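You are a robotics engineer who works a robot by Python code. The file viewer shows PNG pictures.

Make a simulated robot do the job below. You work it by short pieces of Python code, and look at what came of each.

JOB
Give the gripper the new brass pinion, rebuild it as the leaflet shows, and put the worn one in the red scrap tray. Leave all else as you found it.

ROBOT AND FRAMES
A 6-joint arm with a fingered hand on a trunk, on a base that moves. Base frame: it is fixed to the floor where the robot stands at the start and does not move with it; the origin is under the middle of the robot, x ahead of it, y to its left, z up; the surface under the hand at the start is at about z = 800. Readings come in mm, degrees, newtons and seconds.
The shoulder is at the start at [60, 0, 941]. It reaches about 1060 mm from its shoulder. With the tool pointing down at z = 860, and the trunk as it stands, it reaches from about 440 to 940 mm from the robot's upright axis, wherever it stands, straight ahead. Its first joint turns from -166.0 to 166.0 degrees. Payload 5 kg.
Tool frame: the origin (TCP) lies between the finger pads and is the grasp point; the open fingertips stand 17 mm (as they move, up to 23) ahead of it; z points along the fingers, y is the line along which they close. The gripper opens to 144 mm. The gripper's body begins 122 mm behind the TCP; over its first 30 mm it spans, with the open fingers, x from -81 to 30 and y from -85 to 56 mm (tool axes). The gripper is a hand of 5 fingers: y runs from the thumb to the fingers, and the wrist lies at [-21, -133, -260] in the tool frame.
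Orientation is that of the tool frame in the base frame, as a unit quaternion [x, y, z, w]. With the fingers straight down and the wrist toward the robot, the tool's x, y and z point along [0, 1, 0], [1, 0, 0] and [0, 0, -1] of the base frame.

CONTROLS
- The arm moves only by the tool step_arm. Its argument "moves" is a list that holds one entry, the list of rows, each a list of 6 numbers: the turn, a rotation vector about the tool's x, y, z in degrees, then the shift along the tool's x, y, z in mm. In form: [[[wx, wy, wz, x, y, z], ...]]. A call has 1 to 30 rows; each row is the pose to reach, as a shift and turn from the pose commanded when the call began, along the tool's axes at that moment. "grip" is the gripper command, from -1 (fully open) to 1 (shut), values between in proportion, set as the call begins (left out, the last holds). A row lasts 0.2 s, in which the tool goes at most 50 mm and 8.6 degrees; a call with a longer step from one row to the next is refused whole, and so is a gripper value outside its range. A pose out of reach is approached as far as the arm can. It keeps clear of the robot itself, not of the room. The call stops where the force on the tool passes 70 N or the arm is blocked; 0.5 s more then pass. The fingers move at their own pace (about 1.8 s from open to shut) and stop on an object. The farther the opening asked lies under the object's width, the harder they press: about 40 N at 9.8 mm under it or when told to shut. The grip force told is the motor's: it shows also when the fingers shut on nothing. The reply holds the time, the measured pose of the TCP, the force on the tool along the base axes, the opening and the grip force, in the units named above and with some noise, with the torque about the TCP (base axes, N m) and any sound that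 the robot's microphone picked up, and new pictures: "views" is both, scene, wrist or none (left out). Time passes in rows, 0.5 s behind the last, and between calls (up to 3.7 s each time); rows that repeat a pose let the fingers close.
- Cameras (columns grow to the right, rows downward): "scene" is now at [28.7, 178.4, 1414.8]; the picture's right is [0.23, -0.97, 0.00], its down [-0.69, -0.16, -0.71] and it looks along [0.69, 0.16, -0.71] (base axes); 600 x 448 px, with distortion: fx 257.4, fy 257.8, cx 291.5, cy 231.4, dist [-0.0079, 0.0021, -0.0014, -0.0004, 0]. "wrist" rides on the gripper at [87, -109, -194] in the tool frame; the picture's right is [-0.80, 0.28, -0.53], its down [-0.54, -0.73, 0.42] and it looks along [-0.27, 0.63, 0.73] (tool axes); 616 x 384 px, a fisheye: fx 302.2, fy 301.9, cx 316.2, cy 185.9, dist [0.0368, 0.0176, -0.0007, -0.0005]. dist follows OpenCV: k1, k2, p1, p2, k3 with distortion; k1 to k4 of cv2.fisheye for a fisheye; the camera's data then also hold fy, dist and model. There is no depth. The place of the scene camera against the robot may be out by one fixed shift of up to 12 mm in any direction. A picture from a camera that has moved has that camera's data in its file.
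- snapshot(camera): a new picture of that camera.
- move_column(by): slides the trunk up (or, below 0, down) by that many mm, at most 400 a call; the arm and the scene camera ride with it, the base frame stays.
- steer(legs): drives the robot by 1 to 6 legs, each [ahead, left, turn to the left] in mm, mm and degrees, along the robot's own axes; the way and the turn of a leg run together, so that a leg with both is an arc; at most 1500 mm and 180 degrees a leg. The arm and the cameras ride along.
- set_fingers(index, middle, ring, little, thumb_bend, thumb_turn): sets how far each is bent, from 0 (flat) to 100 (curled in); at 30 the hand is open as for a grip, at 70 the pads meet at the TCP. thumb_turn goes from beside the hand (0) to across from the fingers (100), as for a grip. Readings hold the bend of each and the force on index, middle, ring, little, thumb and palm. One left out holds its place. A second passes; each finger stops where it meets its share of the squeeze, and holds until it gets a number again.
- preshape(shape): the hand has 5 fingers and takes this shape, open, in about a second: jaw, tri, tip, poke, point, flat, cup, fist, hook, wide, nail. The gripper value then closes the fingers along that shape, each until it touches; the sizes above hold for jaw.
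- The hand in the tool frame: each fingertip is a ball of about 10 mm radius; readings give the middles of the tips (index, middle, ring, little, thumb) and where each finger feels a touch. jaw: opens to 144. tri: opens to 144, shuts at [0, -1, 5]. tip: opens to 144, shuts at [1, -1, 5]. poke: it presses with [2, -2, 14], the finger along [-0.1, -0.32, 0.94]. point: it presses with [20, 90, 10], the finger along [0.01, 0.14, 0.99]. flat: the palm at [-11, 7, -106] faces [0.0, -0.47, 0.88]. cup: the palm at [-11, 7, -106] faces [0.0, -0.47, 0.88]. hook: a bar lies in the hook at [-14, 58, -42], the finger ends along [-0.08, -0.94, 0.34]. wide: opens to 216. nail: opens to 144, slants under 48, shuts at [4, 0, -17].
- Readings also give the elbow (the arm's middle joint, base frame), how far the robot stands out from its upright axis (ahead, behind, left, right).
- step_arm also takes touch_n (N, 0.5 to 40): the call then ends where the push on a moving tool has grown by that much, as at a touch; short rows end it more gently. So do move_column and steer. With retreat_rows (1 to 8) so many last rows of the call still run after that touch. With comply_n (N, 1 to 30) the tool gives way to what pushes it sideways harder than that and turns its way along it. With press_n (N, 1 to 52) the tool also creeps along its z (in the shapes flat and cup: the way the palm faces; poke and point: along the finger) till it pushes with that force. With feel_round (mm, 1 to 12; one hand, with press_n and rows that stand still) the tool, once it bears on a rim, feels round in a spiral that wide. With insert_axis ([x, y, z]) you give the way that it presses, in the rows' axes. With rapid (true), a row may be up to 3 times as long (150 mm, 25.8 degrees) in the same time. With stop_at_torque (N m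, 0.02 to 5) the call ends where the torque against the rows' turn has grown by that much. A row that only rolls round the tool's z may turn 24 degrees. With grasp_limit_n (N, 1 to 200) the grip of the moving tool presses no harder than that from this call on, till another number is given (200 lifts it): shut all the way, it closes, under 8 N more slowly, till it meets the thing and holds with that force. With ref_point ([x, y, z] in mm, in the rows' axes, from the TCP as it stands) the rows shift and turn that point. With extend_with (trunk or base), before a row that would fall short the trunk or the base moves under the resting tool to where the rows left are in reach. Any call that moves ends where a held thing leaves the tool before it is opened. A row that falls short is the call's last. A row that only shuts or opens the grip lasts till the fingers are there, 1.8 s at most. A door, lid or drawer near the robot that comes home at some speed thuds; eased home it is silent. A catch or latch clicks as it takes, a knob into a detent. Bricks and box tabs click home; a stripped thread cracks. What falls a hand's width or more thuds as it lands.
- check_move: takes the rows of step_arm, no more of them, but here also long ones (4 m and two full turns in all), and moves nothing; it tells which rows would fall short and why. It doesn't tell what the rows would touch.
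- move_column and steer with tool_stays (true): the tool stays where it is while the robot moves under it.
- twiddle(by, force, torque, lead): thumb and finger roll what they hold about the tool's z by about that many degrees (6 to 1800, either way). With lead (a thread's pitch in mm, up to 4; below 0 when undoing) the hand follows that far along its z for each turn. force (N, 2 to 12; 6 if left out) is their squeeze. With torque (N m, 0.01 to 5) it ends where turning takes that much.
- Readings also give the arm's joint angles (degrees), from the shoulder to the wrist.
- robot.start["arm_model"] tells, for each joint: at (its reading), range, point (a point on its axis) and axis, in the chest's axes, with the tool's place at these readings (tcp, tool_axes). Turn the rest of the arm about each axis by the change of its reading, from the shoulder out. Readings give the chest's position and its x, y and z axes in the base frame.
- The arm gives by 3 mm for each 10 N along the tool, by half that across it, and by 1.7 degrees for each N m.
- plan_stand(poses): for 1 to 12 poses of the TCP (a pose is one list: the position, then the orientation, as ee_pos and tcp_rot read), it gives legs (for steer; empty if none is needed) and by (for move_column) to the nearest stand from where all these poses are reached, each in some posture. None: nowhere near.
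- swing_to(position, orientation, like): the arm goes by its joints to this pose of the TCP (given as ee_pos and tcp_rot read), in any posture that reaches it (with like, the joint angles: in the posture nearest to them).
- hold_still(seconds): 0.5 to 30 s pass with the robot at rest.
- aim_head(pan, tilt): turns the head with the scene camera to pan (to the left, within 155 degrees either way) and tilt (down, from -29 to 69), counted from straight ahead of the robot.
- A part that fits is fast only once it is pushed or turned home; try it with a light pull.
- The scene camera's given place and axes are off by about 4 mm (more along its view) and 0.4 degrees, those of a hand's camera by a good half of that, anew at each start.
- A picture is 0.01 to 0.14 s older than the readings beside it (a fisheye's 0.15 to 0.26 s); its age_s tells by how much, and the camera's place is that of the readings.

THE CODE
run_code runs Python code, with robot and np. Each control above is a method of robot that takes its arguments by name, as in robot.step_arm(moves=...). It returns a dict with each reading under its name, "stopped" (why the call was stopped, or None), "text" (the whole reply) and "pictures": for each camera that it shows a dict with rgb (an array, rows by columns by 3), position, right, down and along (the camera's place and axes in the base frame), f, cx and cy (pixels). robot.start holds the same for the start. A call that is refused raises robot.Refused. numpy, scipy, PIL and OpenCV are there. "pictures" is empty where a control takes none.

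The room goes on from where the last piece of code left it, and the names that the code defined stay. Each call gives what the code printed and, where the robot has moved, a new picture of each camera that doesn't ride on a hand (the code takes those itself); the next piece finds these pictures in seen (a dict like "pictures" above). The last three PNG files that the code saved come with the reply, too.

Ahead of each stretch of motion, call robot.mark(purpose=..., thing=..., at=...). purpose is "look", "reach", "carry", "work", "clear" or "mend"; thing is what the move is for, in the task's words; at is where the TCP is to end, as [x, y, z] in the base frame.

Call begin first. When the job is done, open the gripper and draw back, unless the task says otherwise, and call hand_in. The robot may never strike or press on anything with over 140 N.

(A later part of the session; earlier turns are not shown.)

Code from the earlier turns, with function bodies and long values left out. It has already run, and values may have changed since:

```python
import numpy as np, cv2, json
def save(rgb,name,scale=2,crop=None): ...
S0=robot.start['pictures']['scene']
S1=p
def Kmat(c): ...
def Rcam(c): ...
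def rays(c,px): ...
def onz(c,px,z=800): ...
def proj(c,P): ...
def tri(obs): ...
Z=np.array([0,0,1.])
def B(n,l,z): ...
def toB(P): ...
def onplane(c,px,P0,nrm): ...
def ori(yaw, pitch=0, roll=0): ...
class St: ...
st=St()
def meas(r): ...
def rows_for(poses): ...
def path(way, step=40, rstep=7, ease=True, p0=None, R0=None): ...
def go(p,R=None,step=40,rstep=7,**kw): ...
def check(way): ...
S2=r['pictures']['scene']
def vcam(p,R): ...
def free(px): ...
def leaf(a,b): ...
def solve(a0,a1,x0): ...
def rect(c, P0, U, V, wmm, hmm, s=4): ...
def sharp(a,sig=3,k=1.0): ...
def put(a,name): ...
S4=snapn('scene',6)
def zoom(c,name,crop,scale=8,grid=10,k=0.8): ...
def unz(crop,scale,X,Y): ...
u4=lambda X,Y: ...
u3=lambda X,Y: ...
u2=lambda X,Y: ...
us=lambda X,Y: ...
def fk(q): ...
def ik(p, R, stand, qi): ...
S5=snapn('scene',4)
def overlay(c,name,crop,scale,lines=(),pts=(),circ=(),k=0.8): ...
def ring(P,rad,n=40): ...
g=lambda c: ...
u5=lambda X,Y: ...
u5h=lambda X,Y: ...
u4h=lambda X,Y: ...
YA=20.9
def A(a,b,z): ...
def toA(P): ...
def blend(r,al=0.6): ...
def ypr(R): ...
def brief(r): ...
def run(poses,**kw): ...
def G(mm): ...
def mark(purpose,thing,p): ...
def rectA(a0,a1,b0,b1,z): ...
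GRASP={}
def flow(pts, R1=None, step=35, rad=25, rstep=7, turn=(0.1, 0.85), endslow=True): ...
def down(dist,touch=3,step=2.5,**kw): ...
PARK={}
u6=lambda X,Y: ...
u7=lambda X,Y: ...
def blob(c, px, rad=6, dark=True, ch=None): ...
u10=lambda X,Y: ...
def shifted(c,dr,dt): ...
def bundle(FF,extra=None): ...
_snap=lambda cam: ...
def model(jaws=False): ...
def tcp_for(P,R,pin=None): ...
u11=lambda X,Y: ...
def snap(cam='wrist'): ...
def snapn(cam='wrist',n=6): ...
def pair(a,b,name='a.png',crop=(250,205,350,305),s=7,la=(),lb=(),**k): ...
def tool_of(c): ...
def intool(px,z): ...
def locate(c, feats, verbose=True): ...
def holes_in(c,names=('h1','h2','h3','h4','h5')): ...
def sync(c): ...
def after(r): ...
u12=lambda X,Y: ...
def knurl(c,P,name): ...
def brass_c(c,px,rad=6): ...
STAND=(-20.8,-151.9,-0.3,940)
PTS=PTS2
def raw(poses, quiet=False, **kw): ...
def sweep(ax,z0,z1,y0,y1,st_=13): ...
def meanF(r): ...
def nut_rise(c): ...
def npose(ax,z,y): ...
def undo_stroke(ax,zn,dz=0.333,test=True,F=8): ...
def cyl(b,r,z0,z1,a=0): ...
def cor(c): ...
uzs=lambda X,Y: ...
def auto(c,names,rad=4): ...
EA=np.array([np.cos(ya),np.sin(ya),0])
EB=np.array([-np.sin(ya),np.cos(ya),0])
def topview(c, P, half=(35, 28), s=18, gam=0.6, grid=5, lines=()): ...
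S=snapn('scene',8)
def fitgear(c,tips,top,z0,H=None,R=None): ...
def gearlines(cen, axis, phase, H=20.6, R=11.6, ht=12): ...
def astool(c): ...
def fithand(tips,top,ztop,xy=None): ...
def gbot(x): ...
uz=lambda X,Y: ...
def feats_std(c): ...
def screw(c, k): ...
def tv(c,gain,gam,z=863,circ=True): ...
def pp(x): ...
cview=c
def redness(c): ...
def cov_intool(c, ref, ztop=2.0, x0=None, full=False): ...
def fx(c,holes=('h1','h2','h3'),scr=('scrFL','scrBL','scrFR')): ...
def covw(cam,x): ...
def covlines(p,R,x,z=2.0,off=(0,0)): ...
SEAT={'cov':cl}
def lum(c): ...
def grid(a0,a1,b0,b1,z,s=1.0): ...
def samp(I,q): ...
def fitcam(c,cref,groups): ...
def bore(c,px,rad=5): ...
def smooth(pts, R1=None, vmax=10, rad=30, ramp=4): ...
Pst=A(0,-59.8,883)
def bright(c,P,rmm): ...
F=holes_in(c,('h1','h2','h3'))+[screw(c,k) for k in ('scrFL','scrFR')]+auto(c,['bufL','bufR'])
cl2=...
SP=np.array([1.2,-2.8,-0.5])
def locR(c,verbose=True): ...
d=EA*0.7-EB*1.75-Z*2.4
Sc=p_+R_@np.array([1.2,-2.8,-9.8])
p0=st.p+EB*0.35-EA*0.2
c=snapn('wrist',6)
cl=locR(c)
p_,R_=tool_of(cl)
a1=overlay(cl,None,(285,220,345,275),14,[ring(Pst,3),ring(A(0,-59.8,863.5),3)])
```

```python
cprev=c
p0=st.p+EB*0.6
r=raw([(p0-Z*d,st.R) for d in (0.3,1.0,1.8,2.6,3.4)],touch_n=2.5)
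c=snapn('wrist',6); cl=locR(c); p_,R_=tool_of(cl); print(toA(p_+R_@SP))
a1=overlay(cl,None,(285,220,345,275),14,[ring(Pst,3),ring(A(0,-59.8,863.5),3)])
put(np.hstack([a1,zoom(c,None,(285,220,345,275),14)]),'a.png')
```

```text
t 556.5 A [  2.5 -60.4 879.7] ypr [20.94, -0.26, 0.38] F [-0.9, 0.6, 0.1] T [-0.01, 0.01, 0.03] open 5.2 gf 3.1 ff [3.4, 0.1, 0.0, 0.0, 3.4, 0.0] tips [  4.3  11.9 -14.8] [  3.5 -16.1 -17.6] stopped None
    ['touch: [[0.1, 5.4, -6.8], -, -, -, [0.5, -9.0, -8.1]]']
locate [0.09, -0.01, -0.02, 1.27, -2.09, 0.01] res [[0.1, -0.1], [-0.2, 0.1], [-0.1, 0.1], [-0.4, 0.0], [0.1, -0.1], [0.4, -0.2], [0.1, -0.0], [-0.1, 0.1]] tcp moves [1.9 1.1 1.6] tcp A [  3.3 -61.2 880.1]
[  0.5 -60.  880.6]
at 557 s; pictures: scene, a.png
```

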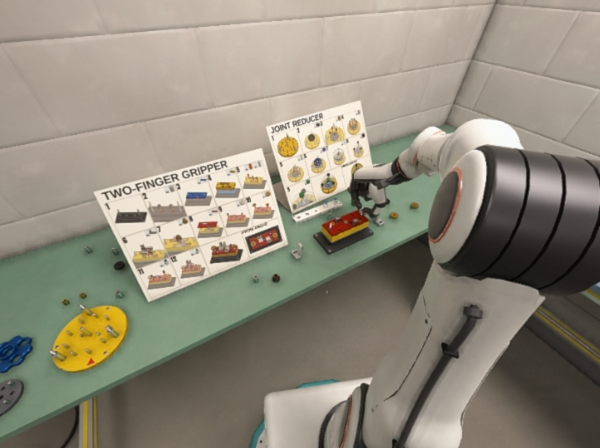

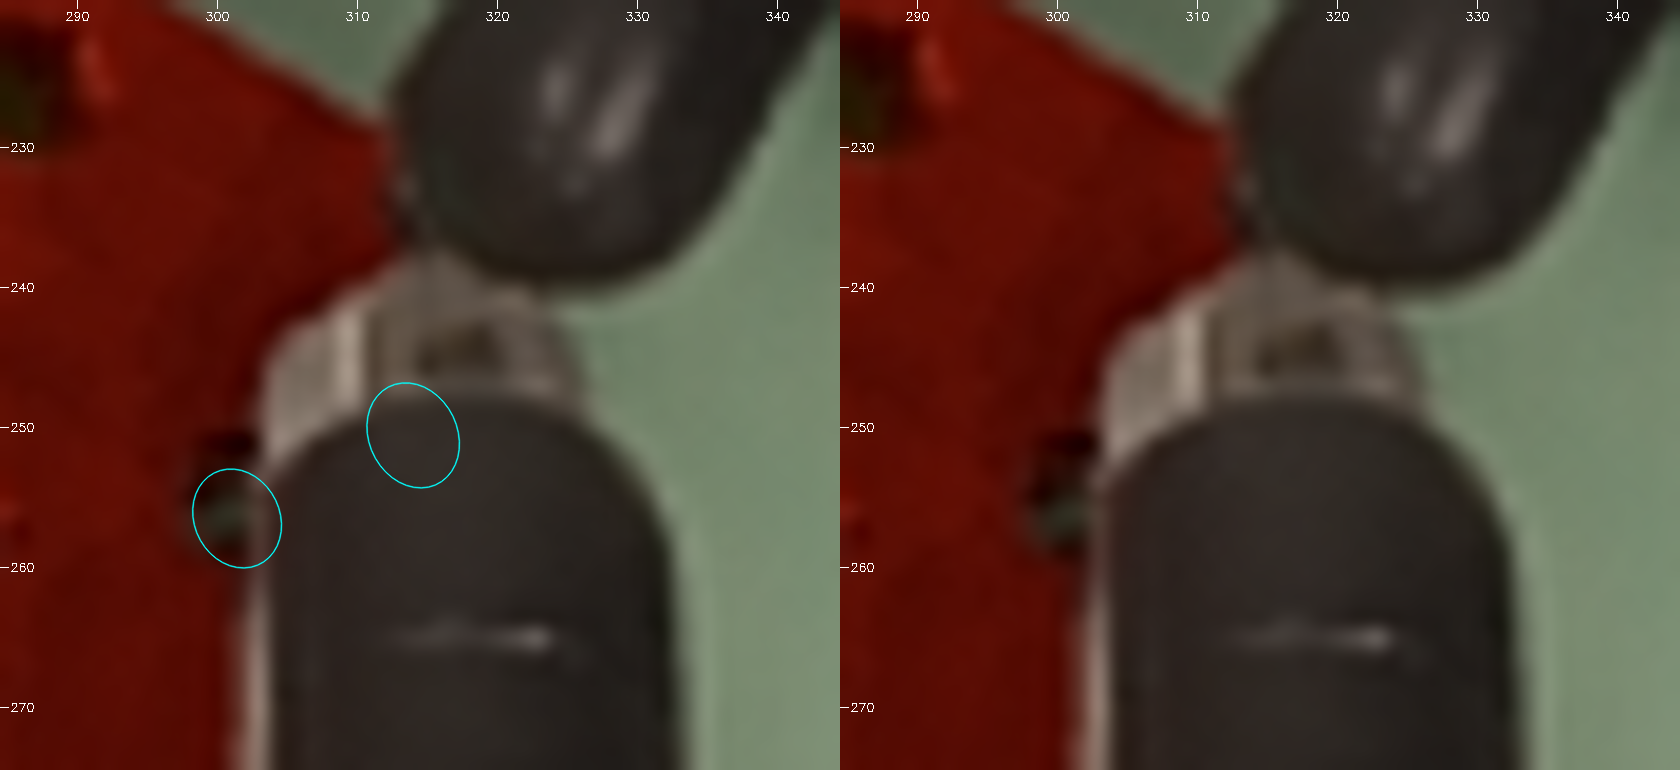

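```python
p0=st.p.copy()
r=raw([(p0-Z*d,st.R) for d in (2,5,8,11,13.5,15.5,17,18.2,19.2)],touch_n=2.5)
c=snapn('wrist',6); cl=locR(c); p_,R_=tool_of(cl); print(toA(p_+R_@SP))
put(np.hstack([zoom(c,None,(285,220,345,275),14),zoom(GRASP['spR']['img'],None,(285,220,345,275),14)]),'a.png')
```

```text
t 558.8 A [  0.2 -62.6 863. ] ypr [20.94, -0.26, 0.38] F [1.4, 0.1, -1.0] T [0.0, -0.01, -0.02] open 5.0 gf 3.1 ff [3.0, 0.1, 0.1, 0.0, 2.4, 0.1] tips [  4.9  12.2 -15.2] [  2.5 -15.3 -16.9] stopped stopped in row 9: the force on the tool changed by as much as was asked; the commanded pose now lies on the row's line, as far along as the tool got
    ['touch: [[0.0, 6.0, -7.3], -, -, -, [-1.2, -8.4, -7.1]]', "stopped in row 9: the force on the tool changed by as much as was asked; the commanded pose now lies on the row's line, as far along as the tool got"]
locate [0.06, -0.09, -0.05, 0.13, -1.41, 0.12] res [[-0.1, -0.0], [-0.0, 0.1], [-0.0, 0.3], [-0.2, 0.1], [-0.1, -0.5], [0.2, -0.2], [0.5, 0.3], [-0.2, -0.2]] tcp moves [0.8 1.4 0.5] tcp A [  2.1 -61.6 864.2]
[ -0.7 -60.4 864.7]
at 559 s; pictures: scene, a.png
```

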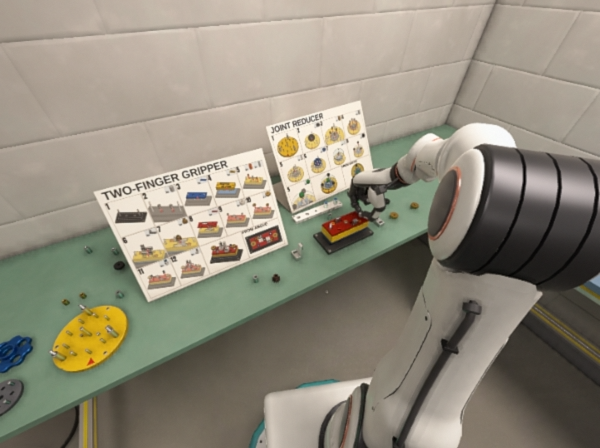

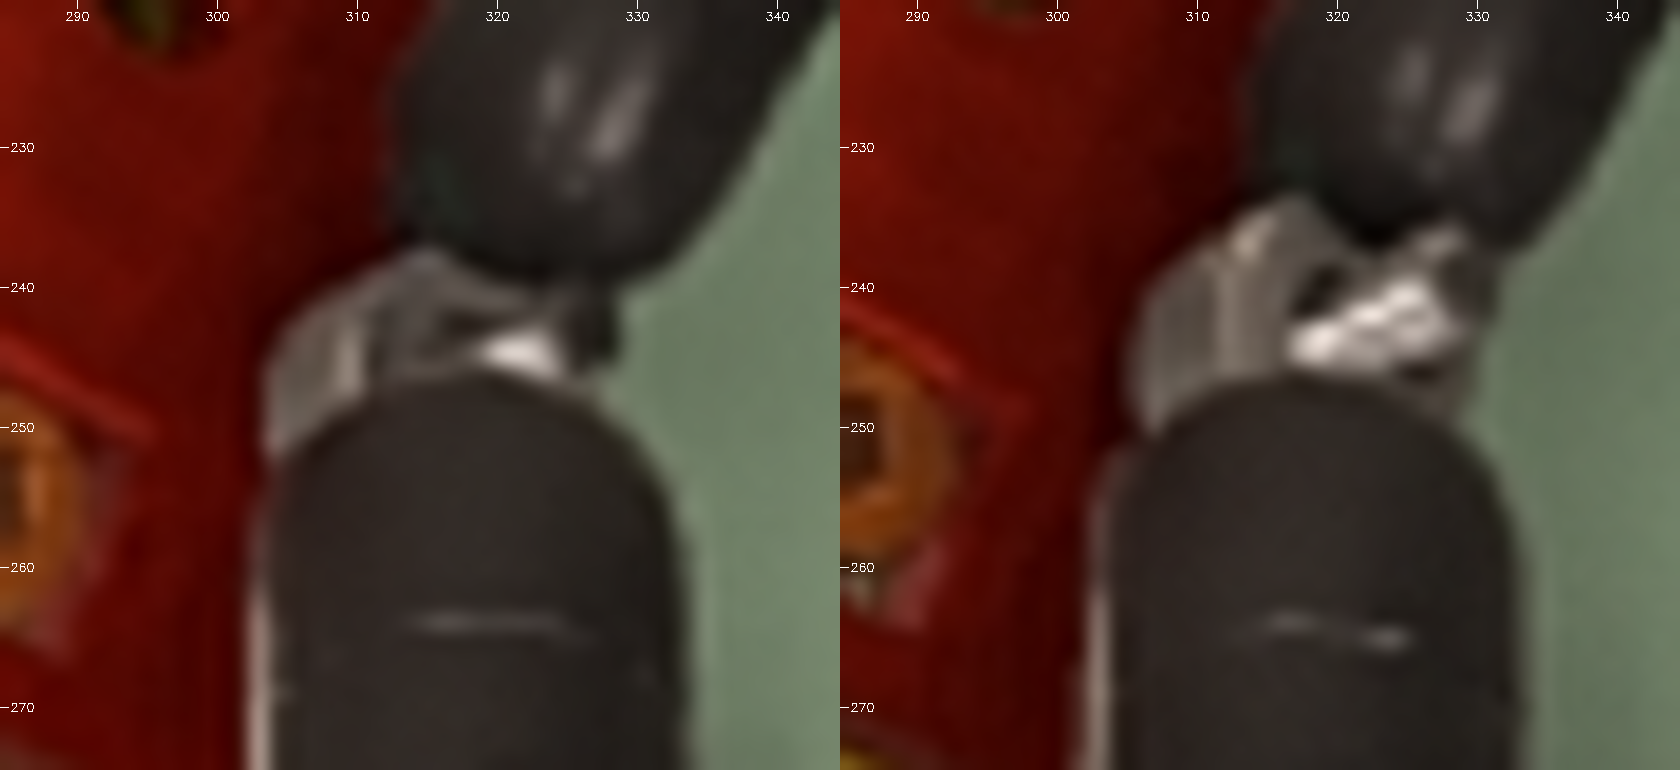

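```python
mark('clear','white spacer',A(2,-62,900))
r=raw([(st.p,st.R)],grip=G(32),grasp_limit_n=200)
c=snapn('wrist',6); cl=locR(c); SEAT['spR']=cl
ref=locR(GRASP['spR']['pre'])
L_=[ring(A(0,-59.8,873),8),ring(A(0,-59.8,863.5),8),ring(A(0,-59.8,883),3)]
pair(cl,ref,'a.png',crop=(285,215,345,275),s=13,la=L_,lb=L_)
```

```text
t 560.5 A [  0.1 -62.5 863.3] ypr [20.94, -0.26, 0.38] F [0.4, -0.3, 0.2] T [0.03, -0.02, 0.02] open 32.4 gf 0.0 ff [0.0, 0.0, 0.0, 0.0, 0.0, 0.0] tips [  2.6  27.5 -16.1] [  3.5 -27.7 -17.4] stopped None
    ['mean force: [0.27, 0.05, -0.13]']
locate [0.06, -0.0, -0.14, -0.05, -1.73, -0.15] res [[-0.2, 0.1], [-0.0, 0.2], [0.1, 0.1], [-0.2, -0.1], [1.8, -0.3], [0.1, -0.3], [-0.2, 0.2], [-0.3, -0.1]] tcp moves [0.9 1.5 0.9] tcp A [  2.  -61.5 864.9]
locate [0.04, 0.02, -0.02, 0.38, -0.95, -0.94] res [[0.1, 0.1], [-0.2, 0.0], [-0.2, -0.1], [-0.1, -0.2], [1.9, 0.0], [0.2, -0.1], [-0.6, 1.0], [0.0, -0.4]] tcp moves [0.2 0.6 1.4] tcp A [  1.9 -63.2 859.7]
at 560 s; pictures: scene, a.png
```

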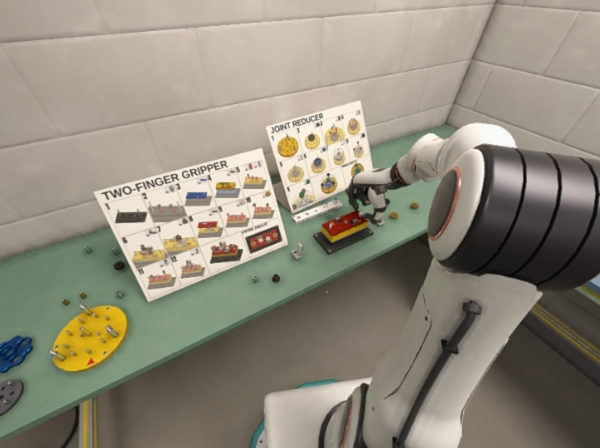

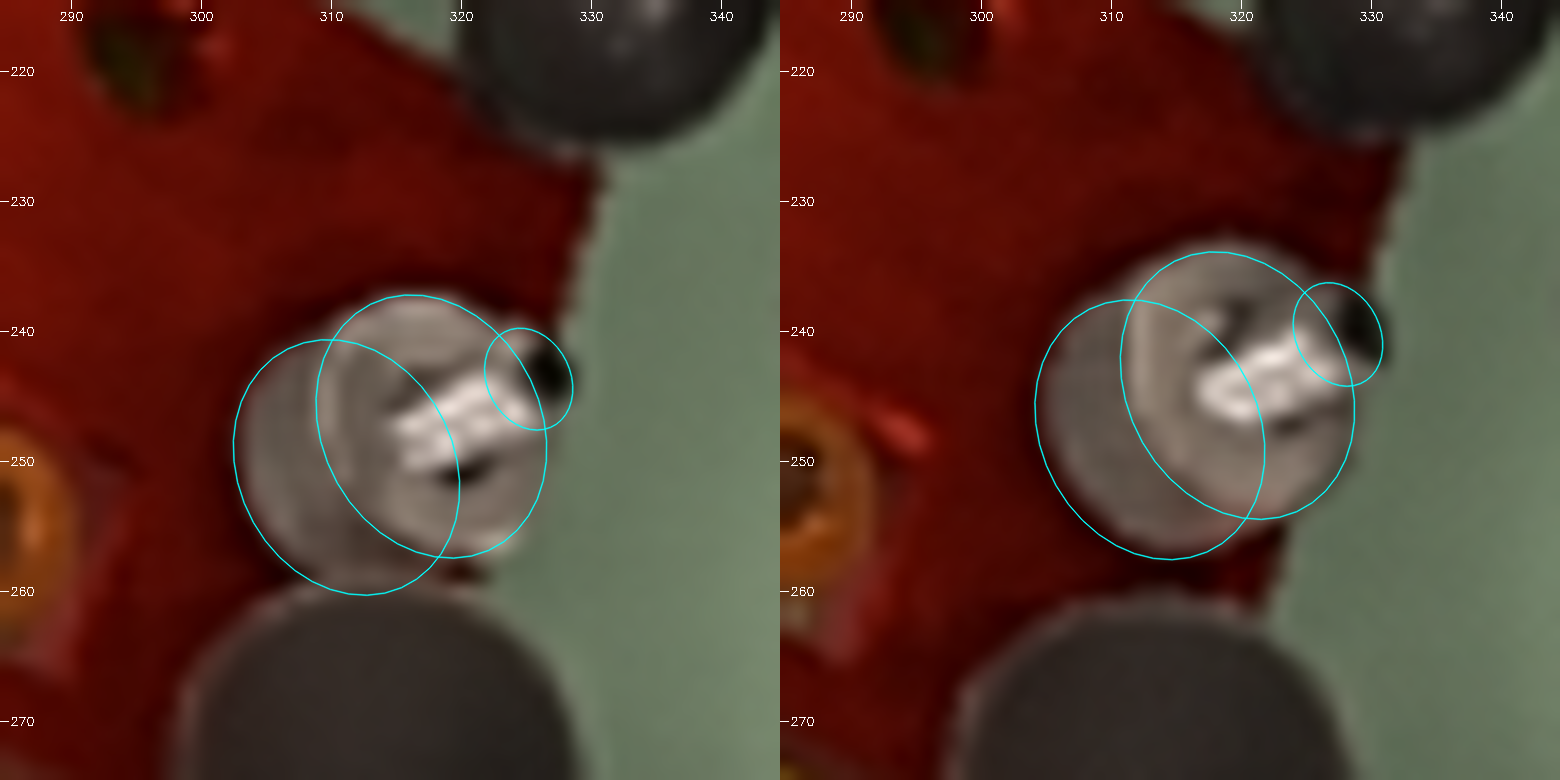

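```python
s=snapn('scene',6); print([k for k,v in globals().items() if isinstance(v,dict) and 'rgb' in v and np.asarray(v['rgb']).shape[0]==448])
im=np.asarray(s['rgb'],float).mean(2); sub=im[286:298,321:333]; w=np.clip(sub-np.median(sub)-6,0,None); yy,xx=np.mgrid[286:298,321:333]; pxs=np.array([(w*xx).sum()/w.sum(),(w*yy).sum()/w.sum()]); PF=onz(s,pxs,6); print(pxs,toB(PF))
qn=np.array(st.last['joint angles']); print(qn)
for stand in [(-20.8,-151.9,-0.3,591),(-20.8,-230,-0.3,591),(-20.8,-300,-0.3,591),(20,-300,-0.3,591)]:
    for yaw in (-13,0,20):
        q,e,pts=ik(np.r_[PF[:2],-3],ori(yaw),stand,[15,90,0,30,0,50,-90]); print(stand,yaw,q.round(0),round(e,1),pts[3].round(0),pts[5].round(0))
save(s['rgb'],'s.png',2)
```

```text
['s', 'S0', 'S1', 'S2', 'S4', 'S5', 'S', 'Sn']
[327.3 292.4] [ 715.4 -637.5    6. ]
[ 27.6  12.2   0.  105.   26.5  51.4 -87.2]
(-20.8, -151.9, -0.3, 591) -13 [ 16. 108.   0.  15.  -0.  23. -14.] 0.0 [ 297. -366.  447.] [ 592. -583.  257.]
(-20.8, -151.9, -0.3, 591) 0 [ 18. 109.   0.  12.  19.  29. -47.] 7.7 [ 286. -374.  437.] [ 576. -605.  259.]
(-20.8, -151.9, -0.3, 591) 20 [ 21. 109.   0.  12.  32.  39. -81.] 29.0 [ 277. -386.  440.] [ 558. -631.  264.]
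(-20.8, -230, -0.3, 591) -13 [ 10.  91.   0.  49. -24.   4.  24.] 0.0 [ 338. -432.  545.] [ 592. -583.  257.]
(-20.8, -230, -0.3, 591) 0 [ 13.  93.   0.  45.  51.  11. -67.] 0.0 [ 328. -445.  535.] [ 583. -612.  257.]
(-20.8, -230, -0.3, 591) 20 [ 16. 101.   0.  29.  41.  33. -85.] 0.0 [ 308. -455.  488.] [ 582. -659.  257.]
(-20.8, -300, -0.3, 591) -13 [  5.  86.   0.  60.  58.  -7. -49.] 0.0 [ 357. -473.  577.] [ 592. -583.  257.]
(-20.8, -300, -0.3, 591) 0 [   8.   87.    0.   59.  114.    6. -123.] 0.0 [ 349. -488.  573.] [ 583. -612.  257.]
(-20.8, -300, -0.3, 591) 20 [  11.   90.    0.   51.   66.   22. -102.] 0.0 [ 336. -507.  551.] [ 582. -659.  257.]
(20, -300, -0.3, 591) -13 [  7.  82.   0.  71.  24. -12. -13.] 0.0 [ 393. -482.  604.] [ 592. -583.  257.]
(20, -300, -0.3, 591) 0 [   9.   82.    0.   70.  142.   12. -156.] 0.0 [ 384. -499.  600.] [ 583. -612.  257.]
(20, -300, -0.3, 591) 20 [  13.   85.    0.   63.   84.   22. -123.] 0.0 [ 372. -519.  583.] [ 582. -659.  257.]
at 560 s; pictures: s.png
```

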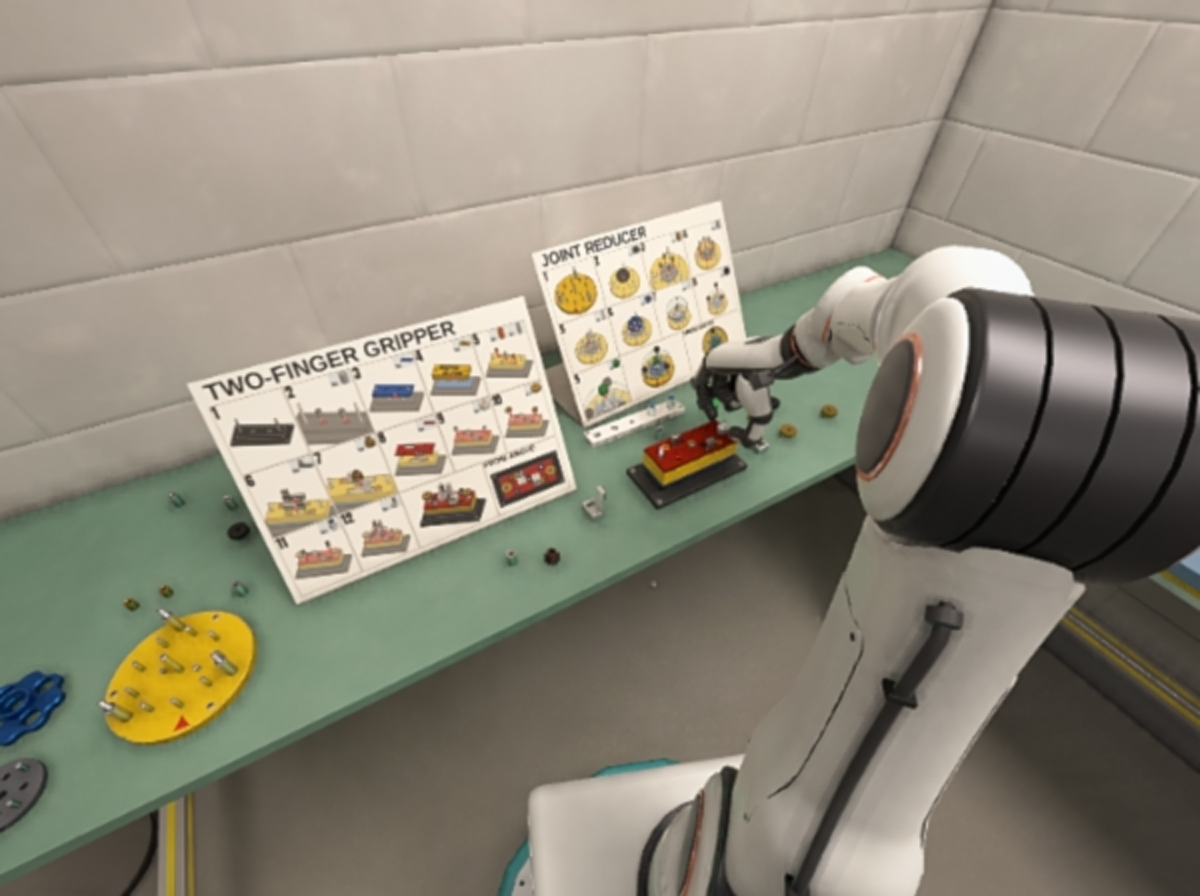

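```python
ims=[S0,S1,S2,S4,S5,S]
put(np.vstack([np.hstack([zoom(x,None,(0,0,600,448),1,50,0.3) for x in ims[:3]]),np.hstack([zoom(x,None,(0,0,600,448),1,50,0.3) for x in ims[3:]])]),'a.png')
for x in ims: print(toB(x['position']),np.round(x['along'],2))
put(zoom(seen['scene'],None,(0,0,600,448),2,50,0.3),'b.png')
```

```text
[  88.   157.8 1414.8] [ 0.7  0.2 -0.7]
[  51.4   92.  1419.4] [ 0.6 -0.4 -0.7]
[ -92.1 -292.5 1419.3] [ 0.7 -0.2 -0.7]
[ -78.5 -253.5 1414.8] [ 0.7  0.1 -0.7]
[  57.6  -27.8 1414.8] [ 0.7 -0.1 -0.7]
[  57.7  -27.7 1414.8] [ 0.7 -0.1 -0.7]
at 560 s; pictures: a.png, b.png
```

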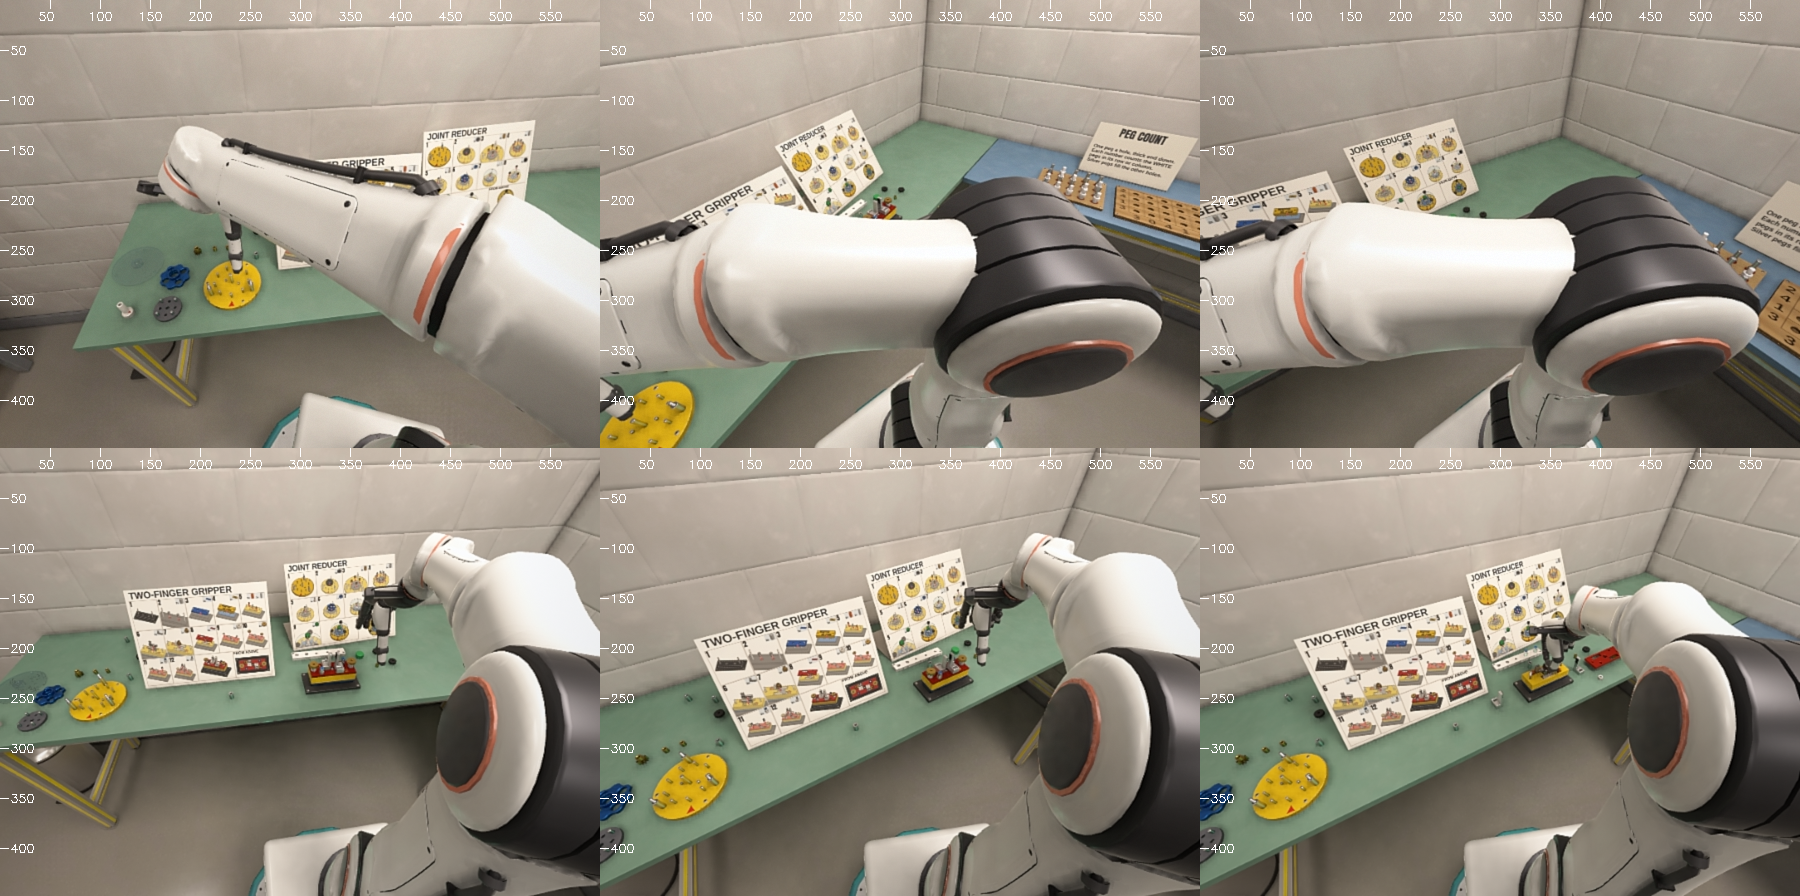

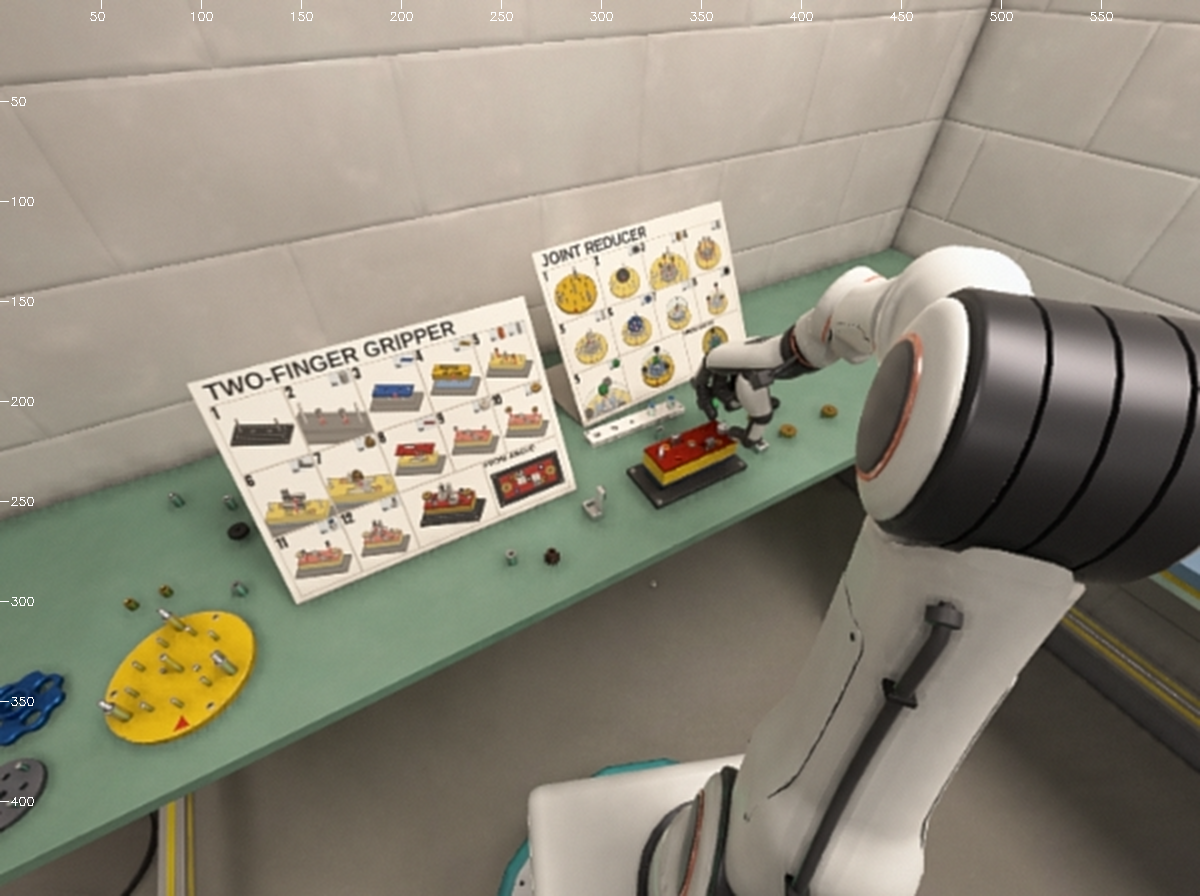

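```python
put(np.hstack([zoom(S1,None,(340,100,600,330),3,20),zoom(S2,None,(340,170,600,400),3,20)]),'a.png')
for z in (750,800,850):
    print(z,'cur',toB(onz(s,(583,285),z)),toB(onz(s,(599,297),z)),'S1',toB(onz(S1,(364,180),z)),toB(onz(S1,(599,262),z)),'S2',toB(onz(S2,(590,385),z)))
cw=PARK['spL']['free']
put(zoom(cview,None,(0,0,616,384),2,20),'b.png')
print(toB(onz(c,(218,364),0)))
```

```text
750 cur [   17.9 -1013.6   750. ] [  -25.1 -1006.4   750. ] S1 [  400.5 -1037.4   750. ] [-484.9 -996.6  750. ] S2 [-322.  -987.3  750. ]
800 cur [  20.9 -939.5  800. ] [ -18.8 -932.8  800. ] S1 [ 374.4 -953.1  800. ] [-444.8 -915.3  800. ] S2 [-304.9 -935.4  800. ]
850 cur [  23.9 -865.4  850. ] [ -12.6 -859.2  850. ] S1 [ 348.4 -868.7  850. ] [-404.8 -834.   850. ] S2 [-287.7 -883.5  850. ]
[ 411.1 -726.2    0. ]
at 560 s; pictures: a.png, b.png
```

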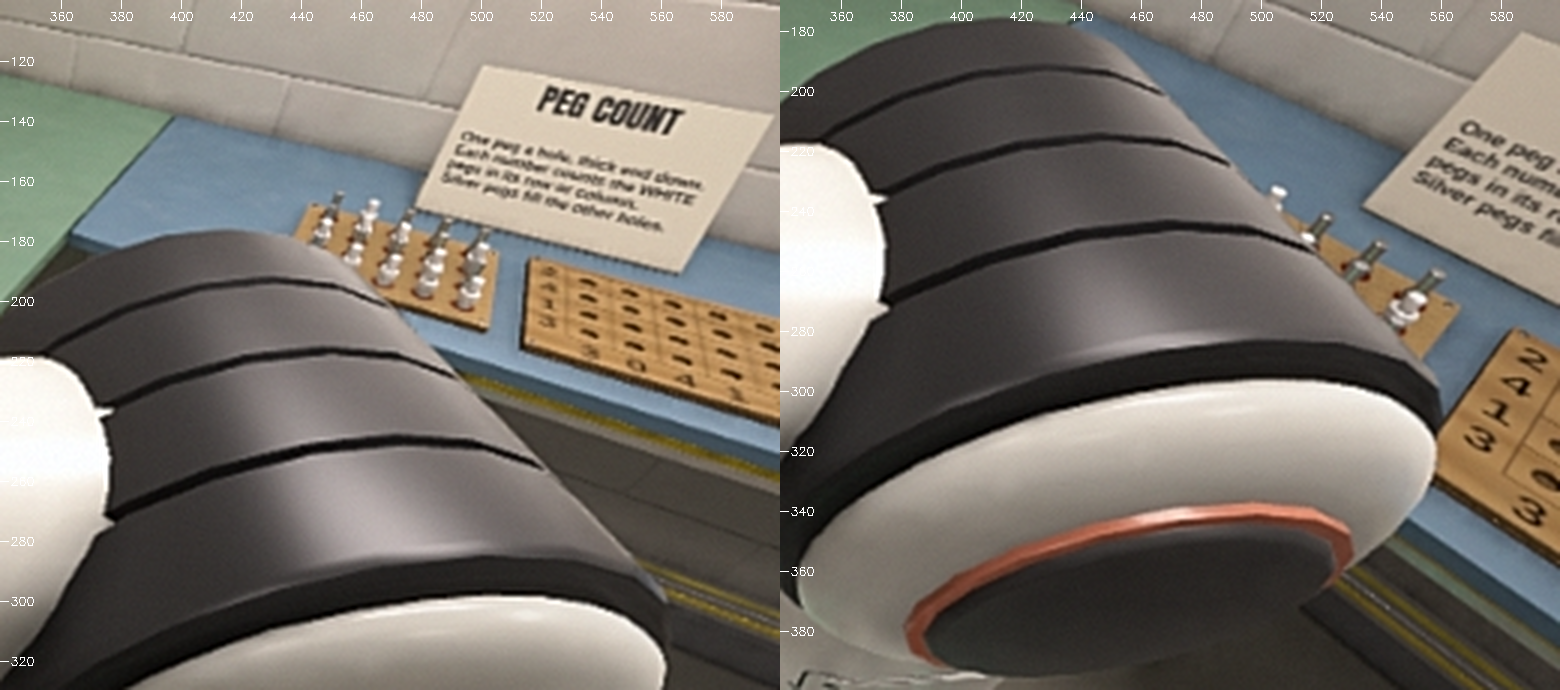

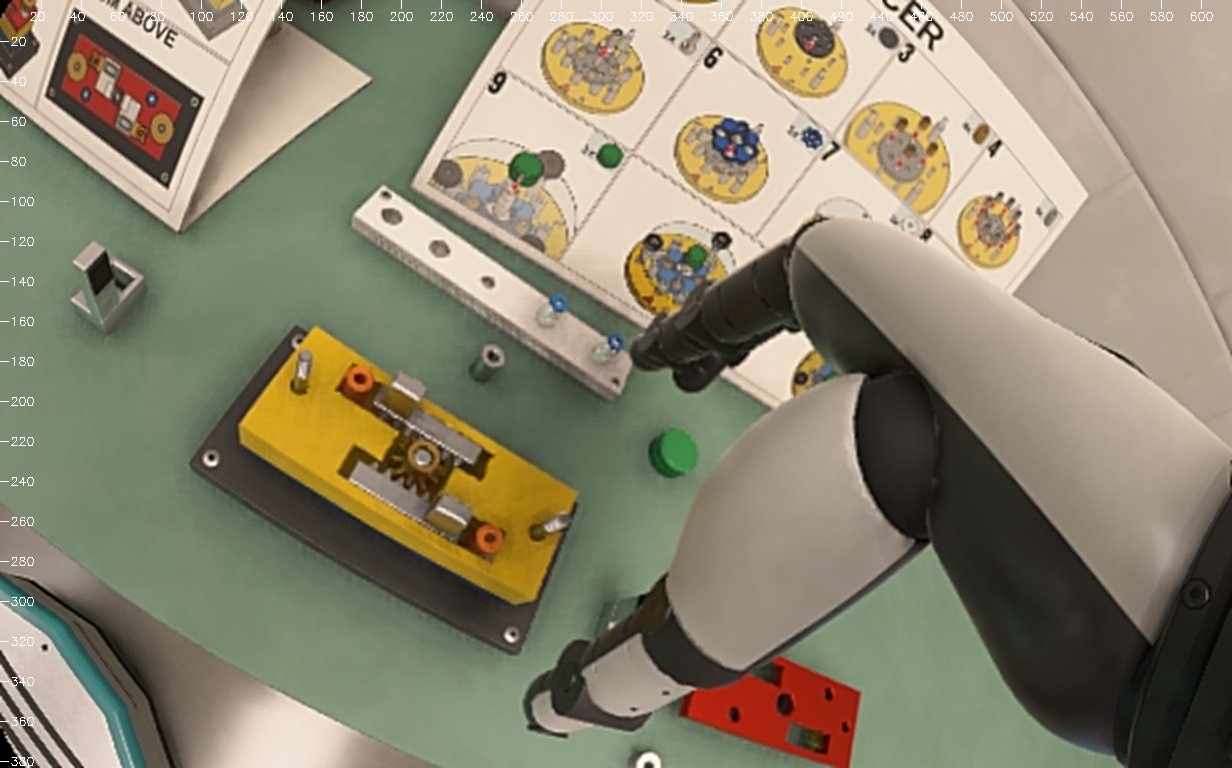

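```python
def trace(way,stand,qi,n=6,show=True):
    out=[]
    for (p0,y0),(p1,y1) in zip(way[:-1],way[1:]):
        for f in np.linspace(0,1,n,endpoint=False)[1:].tolist()+[1.0]:
            p=np.array(p0)*(1-f)+np.array(p1)*f; y=y0*(1-f)+y1*f
            qi,e,pts=ik(p,ori(y),stand,qi)
            if show: print(toB(p).round(0),round(y),qi.round(0),round(e,1),'elb',pts[3].round(0),'wr',pts[5].round(0))
    return qi
np.set_printoptions(suppress=True,linewidth=200)
q=trace([(A(2,-62,900),YA),(B(400,-560,930),YA),(B(230,-600,900),YA)],STAND,qn,3)
st2=(-20.8,-242,-0.3,591)
q=trace([(B(230,-690,550),YA),(B(300,-700,130),YA),(B(560,-660,70),YA),(B(715,-637,50),YA),(B(715,-637,-3),YA)],st2,q,5)
st3=(-20.8,-242,-0.3,941)
for nm,b_ in (('R',-59.8),('L',59.8)):
    for stand in (STAND,st3):
        qi=qn; o=[]
        for y in (0,-30,-60,-70,0,30,60,70):
            qi,e,_=ik(A(0,b_,889),ori(YA+y),stand,qi); o.append((y,qi[[4,5,6]].round(0).tolist(),round(e)))
        print(nm,stand[1],o)
```

```text
[ 467. -532.  910.] 21 [ 32.   8.   0. 103.  22.  59. -89.] 0.0 elb [  90. -244. 1285.] wr [ 334. -555. 1170.]
[ 434. -546.  920.] 21 [ 36.   6.   0. 104.  21.  63. -93.] 0.0 elb [  78. -239. 1287.] wr [ 301. -569. 1180.]
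[ 400. -560.  930.] 21 [ 40.   5.   0. 104.  20.  68. -97.] 0.0 elb [  69. -235. 1289.] wr [ 267. -583. 1190.]
[ 343. -573.  920.] 21 [  47.    4.    0.  107.   20.   71. -106.] 0.0 elb [  58. -230. 1291.] wr [ 210. -597. 1180.]
[ 287. -587.  910.] 21 [  54.    3.    0.  109.   20.   75. -114.] 0.0 elb [  50. -230. 1291.] wr [ 154. -610. 1170.]
[ 230. -600.  900.] 21 [  62.    4.    0.  110.   18.   79. -122.] 0.0 elb [  43. -236. 1291.] wr [  97. -623. 1160.]
[ 244. -692.  466.] 21 [  60.   10.    0.  115.   26.   67. -126.] 0.0 elb [  51. -363.  932.] wr [ 111. -715.  726.]
[ 258. -694.  382.] 21 [  58.   19.    0.  118.   36.   57. -132.] 0.0 elb [  64. -413.  913.] wr [ 125. -717.  642.]
[ 272. -696.  298.] 21 [  57.   30.    0.  117.   47.   50. -140.] 0.0 elb [  81. -467.  879.] wr [ 139. -719.  558.]
[ 286. -698.  214.] 21 [  55.   42.    0.  113.   59.   45. -150.] 0.0 elb [ 101. -520.  830.] wr [ 153. -721.  474.]
[ 300. -700.  130.] 21 [  54.   54.    0.  107.   69.   42. -159.] 0.0 elb [ 120. -562.  766.] wr [ 167. -723.  390.]
[ 352. -692.  118.] 21 [  48.   57.    0.  104.   74.   40. -158.] 0.0 elb [ 154. -557.  753.] wr [ 219. -715.  378.]
[ 404. -684.  106.] 21 [  42.   59.    0.  100.   78.   38. -155.] 0.0 elb [ 187. -550.  738.] wr [ 271. -707.  366.]
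[ 456. -676.   94.] 21 [  36.   62.    0.   95.   81.   35. -150.] 0.0 elb [ 218. -541.  720.] wr [ 323. -699.  354.]
[ 508. -668.   82.] 21 [  31.   66.    0.   89.   82.   33. -144.] 0.0 elb [ 246. -529.  699.] wr [ 375. -691.  342.]
[ 560. -660.   70.] 21 [  27.   70.    0.   82.   80.   31. -136.] 0.0 elb [ 271. -517.  674.] wr [ 427. -683.  330.]
[ 591. -655.   66.] 21 [  24.   73.    0.   77.   77.   29. -130.] 0.0 elb [ 284. -509.  659.] wr [ 458. -679.  326.]
[ 622. -651.   62.] 21 [  22.   75.    0.   71.   72.   29. -122.] 0.0 elb [ 296. -500.  642.] wr [ 489. -674.  322.]
[ 653. -646.   58.] 21 [  20.   79.    0.   64.   66.   28. -114.] 0.0 elb [ 307. -491.  623.] wr [ 520. -670.  318.]
[ 684. -642.   54.] 21 [  18.   82.    0.   57.   59.   28. -104.] 0.0 elb [ 316. -482.  599.] wr [ 551. -665.  314.]
[ 715. -637.   50.] 21 [ 16.  87.   0.  47.  50.  29. -93.] 0.0 elb [ 322. -472.  569.] wr [ 582. -660.  310.]
[ 715. -637.   39.] 21 [ 16.  89.   0.  45.  49.  30. -92.] 0.0 elb [ 322. -472.  558.] wr [ 582. -660.  300.]
[ 715. -637.   29.] 21 [ 16.  91.   0.  43.  49.  30. -92.] 0.0 elb [ 320. -471.  545.] wr [ 582. -660.  289.]
[ 715. -637.   18.] 21 [ 16.  93.   0.  40.  48.  30. -91.] 0.0 elb [ 319. -470.  532.] wr [ 582. -660.  278.]
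[ 715. -637.    8.] 21 [ 16.  96.   0.  37.  47.  30. -90.] 0.0 elb [ 317. -468.  518.] wr [ 582. -660.  268.]
[ 715. -637.   -3.] 21 [ 16.  98.   0.  34.  45.  31. -89.] 0.0 elb [ 314. -466.  503.] wr [ 582. -660.  257.]
R -151.9 [(0, [24.0, 54.0, -85.0], 0), (-30, [7.0, 34.0, -32.0], 0), (-60, [-39.0, 39.0, 37.0], 0), (-70, [-49.0, 47.0, 50.0], 0), (0, [24.0, 54.0, -85.0], 0), (30, [17.0, 81.0, -119.0], 0), (60, [0.0, 108.0, -149.0], 0), (70, [-7.0, 117.0, -160.0], 0)]
R -242 [(0, [25.0, 47.0, -77.0], 0), (-30, [-5.0, 31.0, -12.0], 0), (-60, [-48.0, 45.0, 50.0], 0), (-70, [-54.0, 53.0, 60.0], 0), (0, [25.0, 47.0, -77.0], 0), (30, [21.0, 72.0, -113.0], 0), (60, [7.0, 98.0, -142.0], 0), (70, [0.0, 106.0, -152.0], 0)]
L -151.9 [(0, [24.0, 45.0, -73.0], 0), (-30, [-10.0, 31.0, -5.0], 0), (-60, [-50.0, 47.0, 53.0], 0), (-70, [-56.0, 56.0, 63.0], 0), (0, [24.0, 45.0, -73.0], 0), (30, [22.0, 70.0, -111.0], 0), (60, [8.0, 95.0, -140.0], 0), (70, [3.0, 103.0, -150.0], 0)]
L -242 [(0, [19.0, 38.0, -56.0], 0), (-30, [-27.0, 34.0, 19.0], 0), (-60, [-56.0, 56.0, 64.0], 0), (-70, [-60.0, 65.0, 71.0], 0), (0, [19.0, 38.0, -56.0], 0), (30, [25.0, 62.0, -102.0], 0), (60, [14.0, 86.0, -132.0], 0), (70, [9.0, 94.0, -142.0], 0)]
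at 560 s; pictures: none, as the robot has not moved
```

```python
q=trace([(B(230,-690,550),-5),(B(290,-700,150),-5),(B(560,-660,80),10),(B(715,-637,60),15),(B(715,-637,-3),15)],st2,[60,5,0,110,18,70,-95],4)
sync(cl)
mark('mend','white spacer on the floor',B(715,-637,0))
rows=flow([st.p+Z*55,B(400,-555,935),B(240,-610,915)],ori(-5),step=40,rad=45,turn=(0.25,0.95))
check(rows)
r=run(rows)
```

```text
[ 245. -692.  450.] -5 [  58.    3.    0.  126.   40.   44. -103.] 0.0 elb [  46. -322.  942.] wr [ 115. -655.  710.]
[ 260. -695.  350.] -5 [  56.   16.    0.  128.   62.   35. -122.] 0.0 elb [  66. -395.  921.] wr [ 130. -658.  610.]
[ 275. -698.  250.] -5 [  54.   31.    0.  126.   88.   32. -148.] 0.0 elb [  93. -473.  873.] wr [ 145. -660.  510.]
[ 290. -700.  150.] -5 [  52.   48.    0.  119.  107.   34. -169.] 0.0 elb [ 121. -538.  801.] wr [ 160. -663.  410.]
[ 358. -690.  132.] -1 [  44.   52.    0.  114.  111.   32. -167.] 0.0 elb [ 165. -536.  781.] wr [ 226. -661.  393.]
[ 425. -680.  115.] 2 [  37.   56.    0.  107.  111.   30. -163.] 0.0 elb [ 206. -529.  756.] wr [ 291. -660.  375.]
[ 493. -670.   98.] 6 [  30.   61.    0.   98.  108.   27. -155.] 0.0 elb [ 243. -518.  728.] wr [ 358. -659.  358.]
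[ 560. -660.   80.] 10 [  25.   67.    0.   87.   99.   24. -142.] 0.0 elb [ 275. -506.  693.] wr [ 425. -658.  340.]
[ 599. -654.   75.] 11 [  22.   70.    0.   81.   92.   23. -132.] 0.0 elb [ 290. -497.  674.] wr [ 464. -655.  335.]
[ 638. -648.   70.] 12 [  19.   74.    0.   73.   83.   22. -120.] 0.0 elb [ 304. -488.  652.] wr [ 502. -652.  330.]
[ 676. -643.   65.] 14 [  17.   78.    0.   64.   70.   22. -106.] 0.0 elb [ 317. -478.  625.] wr [ 541. -649.  325.]
[ 715. -637.   60.] 15 [ 15.  84.   0.  53.  54.  23. -90.] 0.0 elb [ 326. -468.  591.] wr [ 580. -647.  320.]
[ 715. -637.   44.] 15 [ 15.  86.   0.  50.  54.  23. -89.] 0.0 elb [ 326. -468.  575.] wr [ 580. -647.  304.]
[ 715. -637.   28.] 15 [ 15.  89.   0.  47.  54.  24. -89.] 0.0 elb [ 325. -467.  558.] wr [ 580. -647.  289.]
[ 715. -637.   13.] 15 [ 15.  92.   0.  44.  53.  24. -88.] 0.0 elb [ 323. -466.  540.] wr [ 580. -647.  273.]
[ 715. -637.   -3.] 15 [ 15.  95.   0.  40.  51.  24. -86.] 0.0 elb [ 320. -464.  520.] wr [ 580. -647.  257.]
every row is in reach
fingertips at the last pose, as now bent (base frame): [[461.0, -490.0, 929.0], [427.0, -503.0, 979.0], [420.0, -525.0, 991.0], [417.0, -541.0, 1000.0], [406.0, -486.0, 929.0]]
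t 563.4 A [-260.5 -150.4  912.4] ypr [-5.11, 0.08, -0.08] F [0.9, 0.0, -0.3] T [0.01, 0.01, 0.0] open 32.9 gf 0.1 ff [0.0, 0.0, 0.0, 0.1, 0.0, 0.0] tips [  2.6  27.5 -16.1] [  3.5 -27.7 -17.4] stopped None
at 563 s; pictures: scene
```

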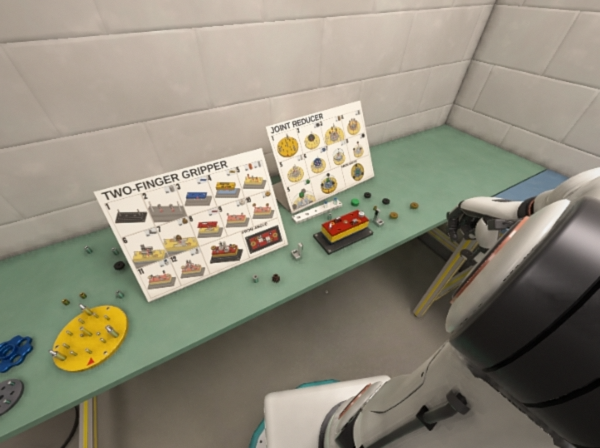

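```python
c=snapn('wrist',4); put(zoom(c,None,(0,0,616,384),2,50,0.5),'w.png'); print(proj(c,PF))
print(r['joint angles'])
for ys in ((-5,15,20,20),(-5,25,30,25)):
    print(ys); q=trace([(B(240,-700,562),ys[0]),(B(290,-740,330),ys[1]),(B(520,-700,160),ys[2]),(B(715,-637,60),ys[3])],st2,r['joint angles'],4)
```

```text
[[188.9 190.3]]
[59.3, -4.2, 0.0, 117.0, 23.4, 59.4, -91.5]
(-5, 15, 20, 20)
[ 253. -710.  504.] 0 [  58.    3.    0.  118.   30.   55. -101.] 0.0 elb [  46. -320.  942.] wr [ 120. -684.  764.]
[ 265. -720.  446.] 5 [  57.   11.    0.  117.   36.   52. -111.] 0.0 elb [  57. -368.  931.] wr [ 131. -706.  706.]
[ 277. -730.  388.] 10 [  57.   20.    0.  115.   41.   50. -120.] 0.0 elb [  70. -418.  910.] wr [ 142. -728.  648.]
[ 290. -740.  330.] 15 [  56.   29.    0.  111.   45.   49. -129.] 0.0 elb [  85. -465.  880.] wr [ 155. -750.  590.]
[ 348. -730.  288.] 16 [  49.   36.    0.  108.   52.   44. -130.] 0.0 elb [ 117. -486.  856.] wr [ 213. -742.  548.]
[ 405. -720.  245.] 18 [  43.   42.    0.  104.   59.   40. -131.] 0.0 elb [ 155. -503.  825.] wr [ 271. -735.  505.]
[ 462. -710.  202.] 19 [  37.   50.    0.   97.   64.   37. -131.] 0.0 elb [ 193. -515.  788.] wr [ 329. -728.  463.]
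[ 520. -700.  160.] 20 [  32.   58.    0.   89.   67.   34. -128.] 0.0 elb [ 231. -519.  744.] wr [ 387. -721.  420.]
[ 569. -684.  135.] 20 [  28.   64.    0.   82.   68.   32. -124.] 0.0 elb [ 259. -512.  713.] wr [ 435. -706.  395.]
[ 618. -668.  110.] 20 [  23.   70.    0.   74.   66.   30. -117.] 0.0 elb [ 285. -501.  678.] wr [ 484. -690.  370.]
[ 666. -653.   85.] 20 [  19.   76.    0.   64.   61.   28. -107.] 0.0 elb [ 307. -488.  636.] wr [ 533. -674.  345.]
[ 715. -637.   60.] 20 [ 16.  85.   0.  50.  50.  28. -92.] 0.0 elb [ 323. -472.  582.] wr [ 582. -658.  320.]
(-5, 25, 30, 25)
[ 253. -710.  504.] 2 [  59.    4.    0.  117.   29.   57. -104.] 0.0 elb [  47. -325.  942.] wr [ 119. -690.  764.]
[ 265. -720.  446.] 10 [  58.   13.    0.  115.   34.   56. -115.] 0.0 elb [  58. -378.  928.] wr [ 130. -718.  706.]
[ 277. -730.  388.] 18 [  57.   22.    0.  111.   36.   56. -126.] 0.0 elb [  72. -430.  904.] wr [ 143. -745.  648.]
[ 290. -740.  330.] 25 [  56.   32.    0.  106.   37.   57. -134.] 0.0 elb [  87. -479.  870.] wr [ 159. -773.  590.]
[ 348. -730.  288.] 26 [  50.   38.    0.  104.   43.   52. -134.] 0.0 elb [ 120. -498.  846.] wr [ 217. -766.  548.]
[ 405. -720.  245.] 28 [  44.   45.    0.   99.   49.   47. -134.] 0.0 elb [ 156. -513.  814.] wr [ 276. -758.  505.]
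[ 462. -710.  202.] 29 [  38.   52.    0.   93.   53.   44. -132.] 0.0 elb [ 194. -523.  776.] wr [ 334. -751.  463.]
[ 520. -700.  160.] 30 [  33.   61.    0.   84.   54.   42. -129.] 0.0 elb [ 230. -527.  731.] wr [ 392. -744.  420.]
[ 569. -684.  135.] 29 [  28.   66.    0.   78.   57.   39. -124.] 0.0 elb [ 258. -518.  701.] wr [ 440. -726.  395.]
[ 618. -668.  110.] 28 [  24.   71.    0.   70.   57.   36. -118.] 0.0 elb [ 283. -507.  667.] wr [ 488. -707.  370.]
[ 666. -653.   85.] 26 [  20.   78.    0.   60.   54.   34. -108.] 0.0 elb [ 305. -493.  625.] wr [ 536. -688.  345.]
[ 715. -637.   60.] 25 [ 16.  87.   0.  46.  46.  34. -95.] 0.0 elb [ 320. -475.  570.] wr [ 584. -670.  320.]
at 563 s; pictures: w.png
```

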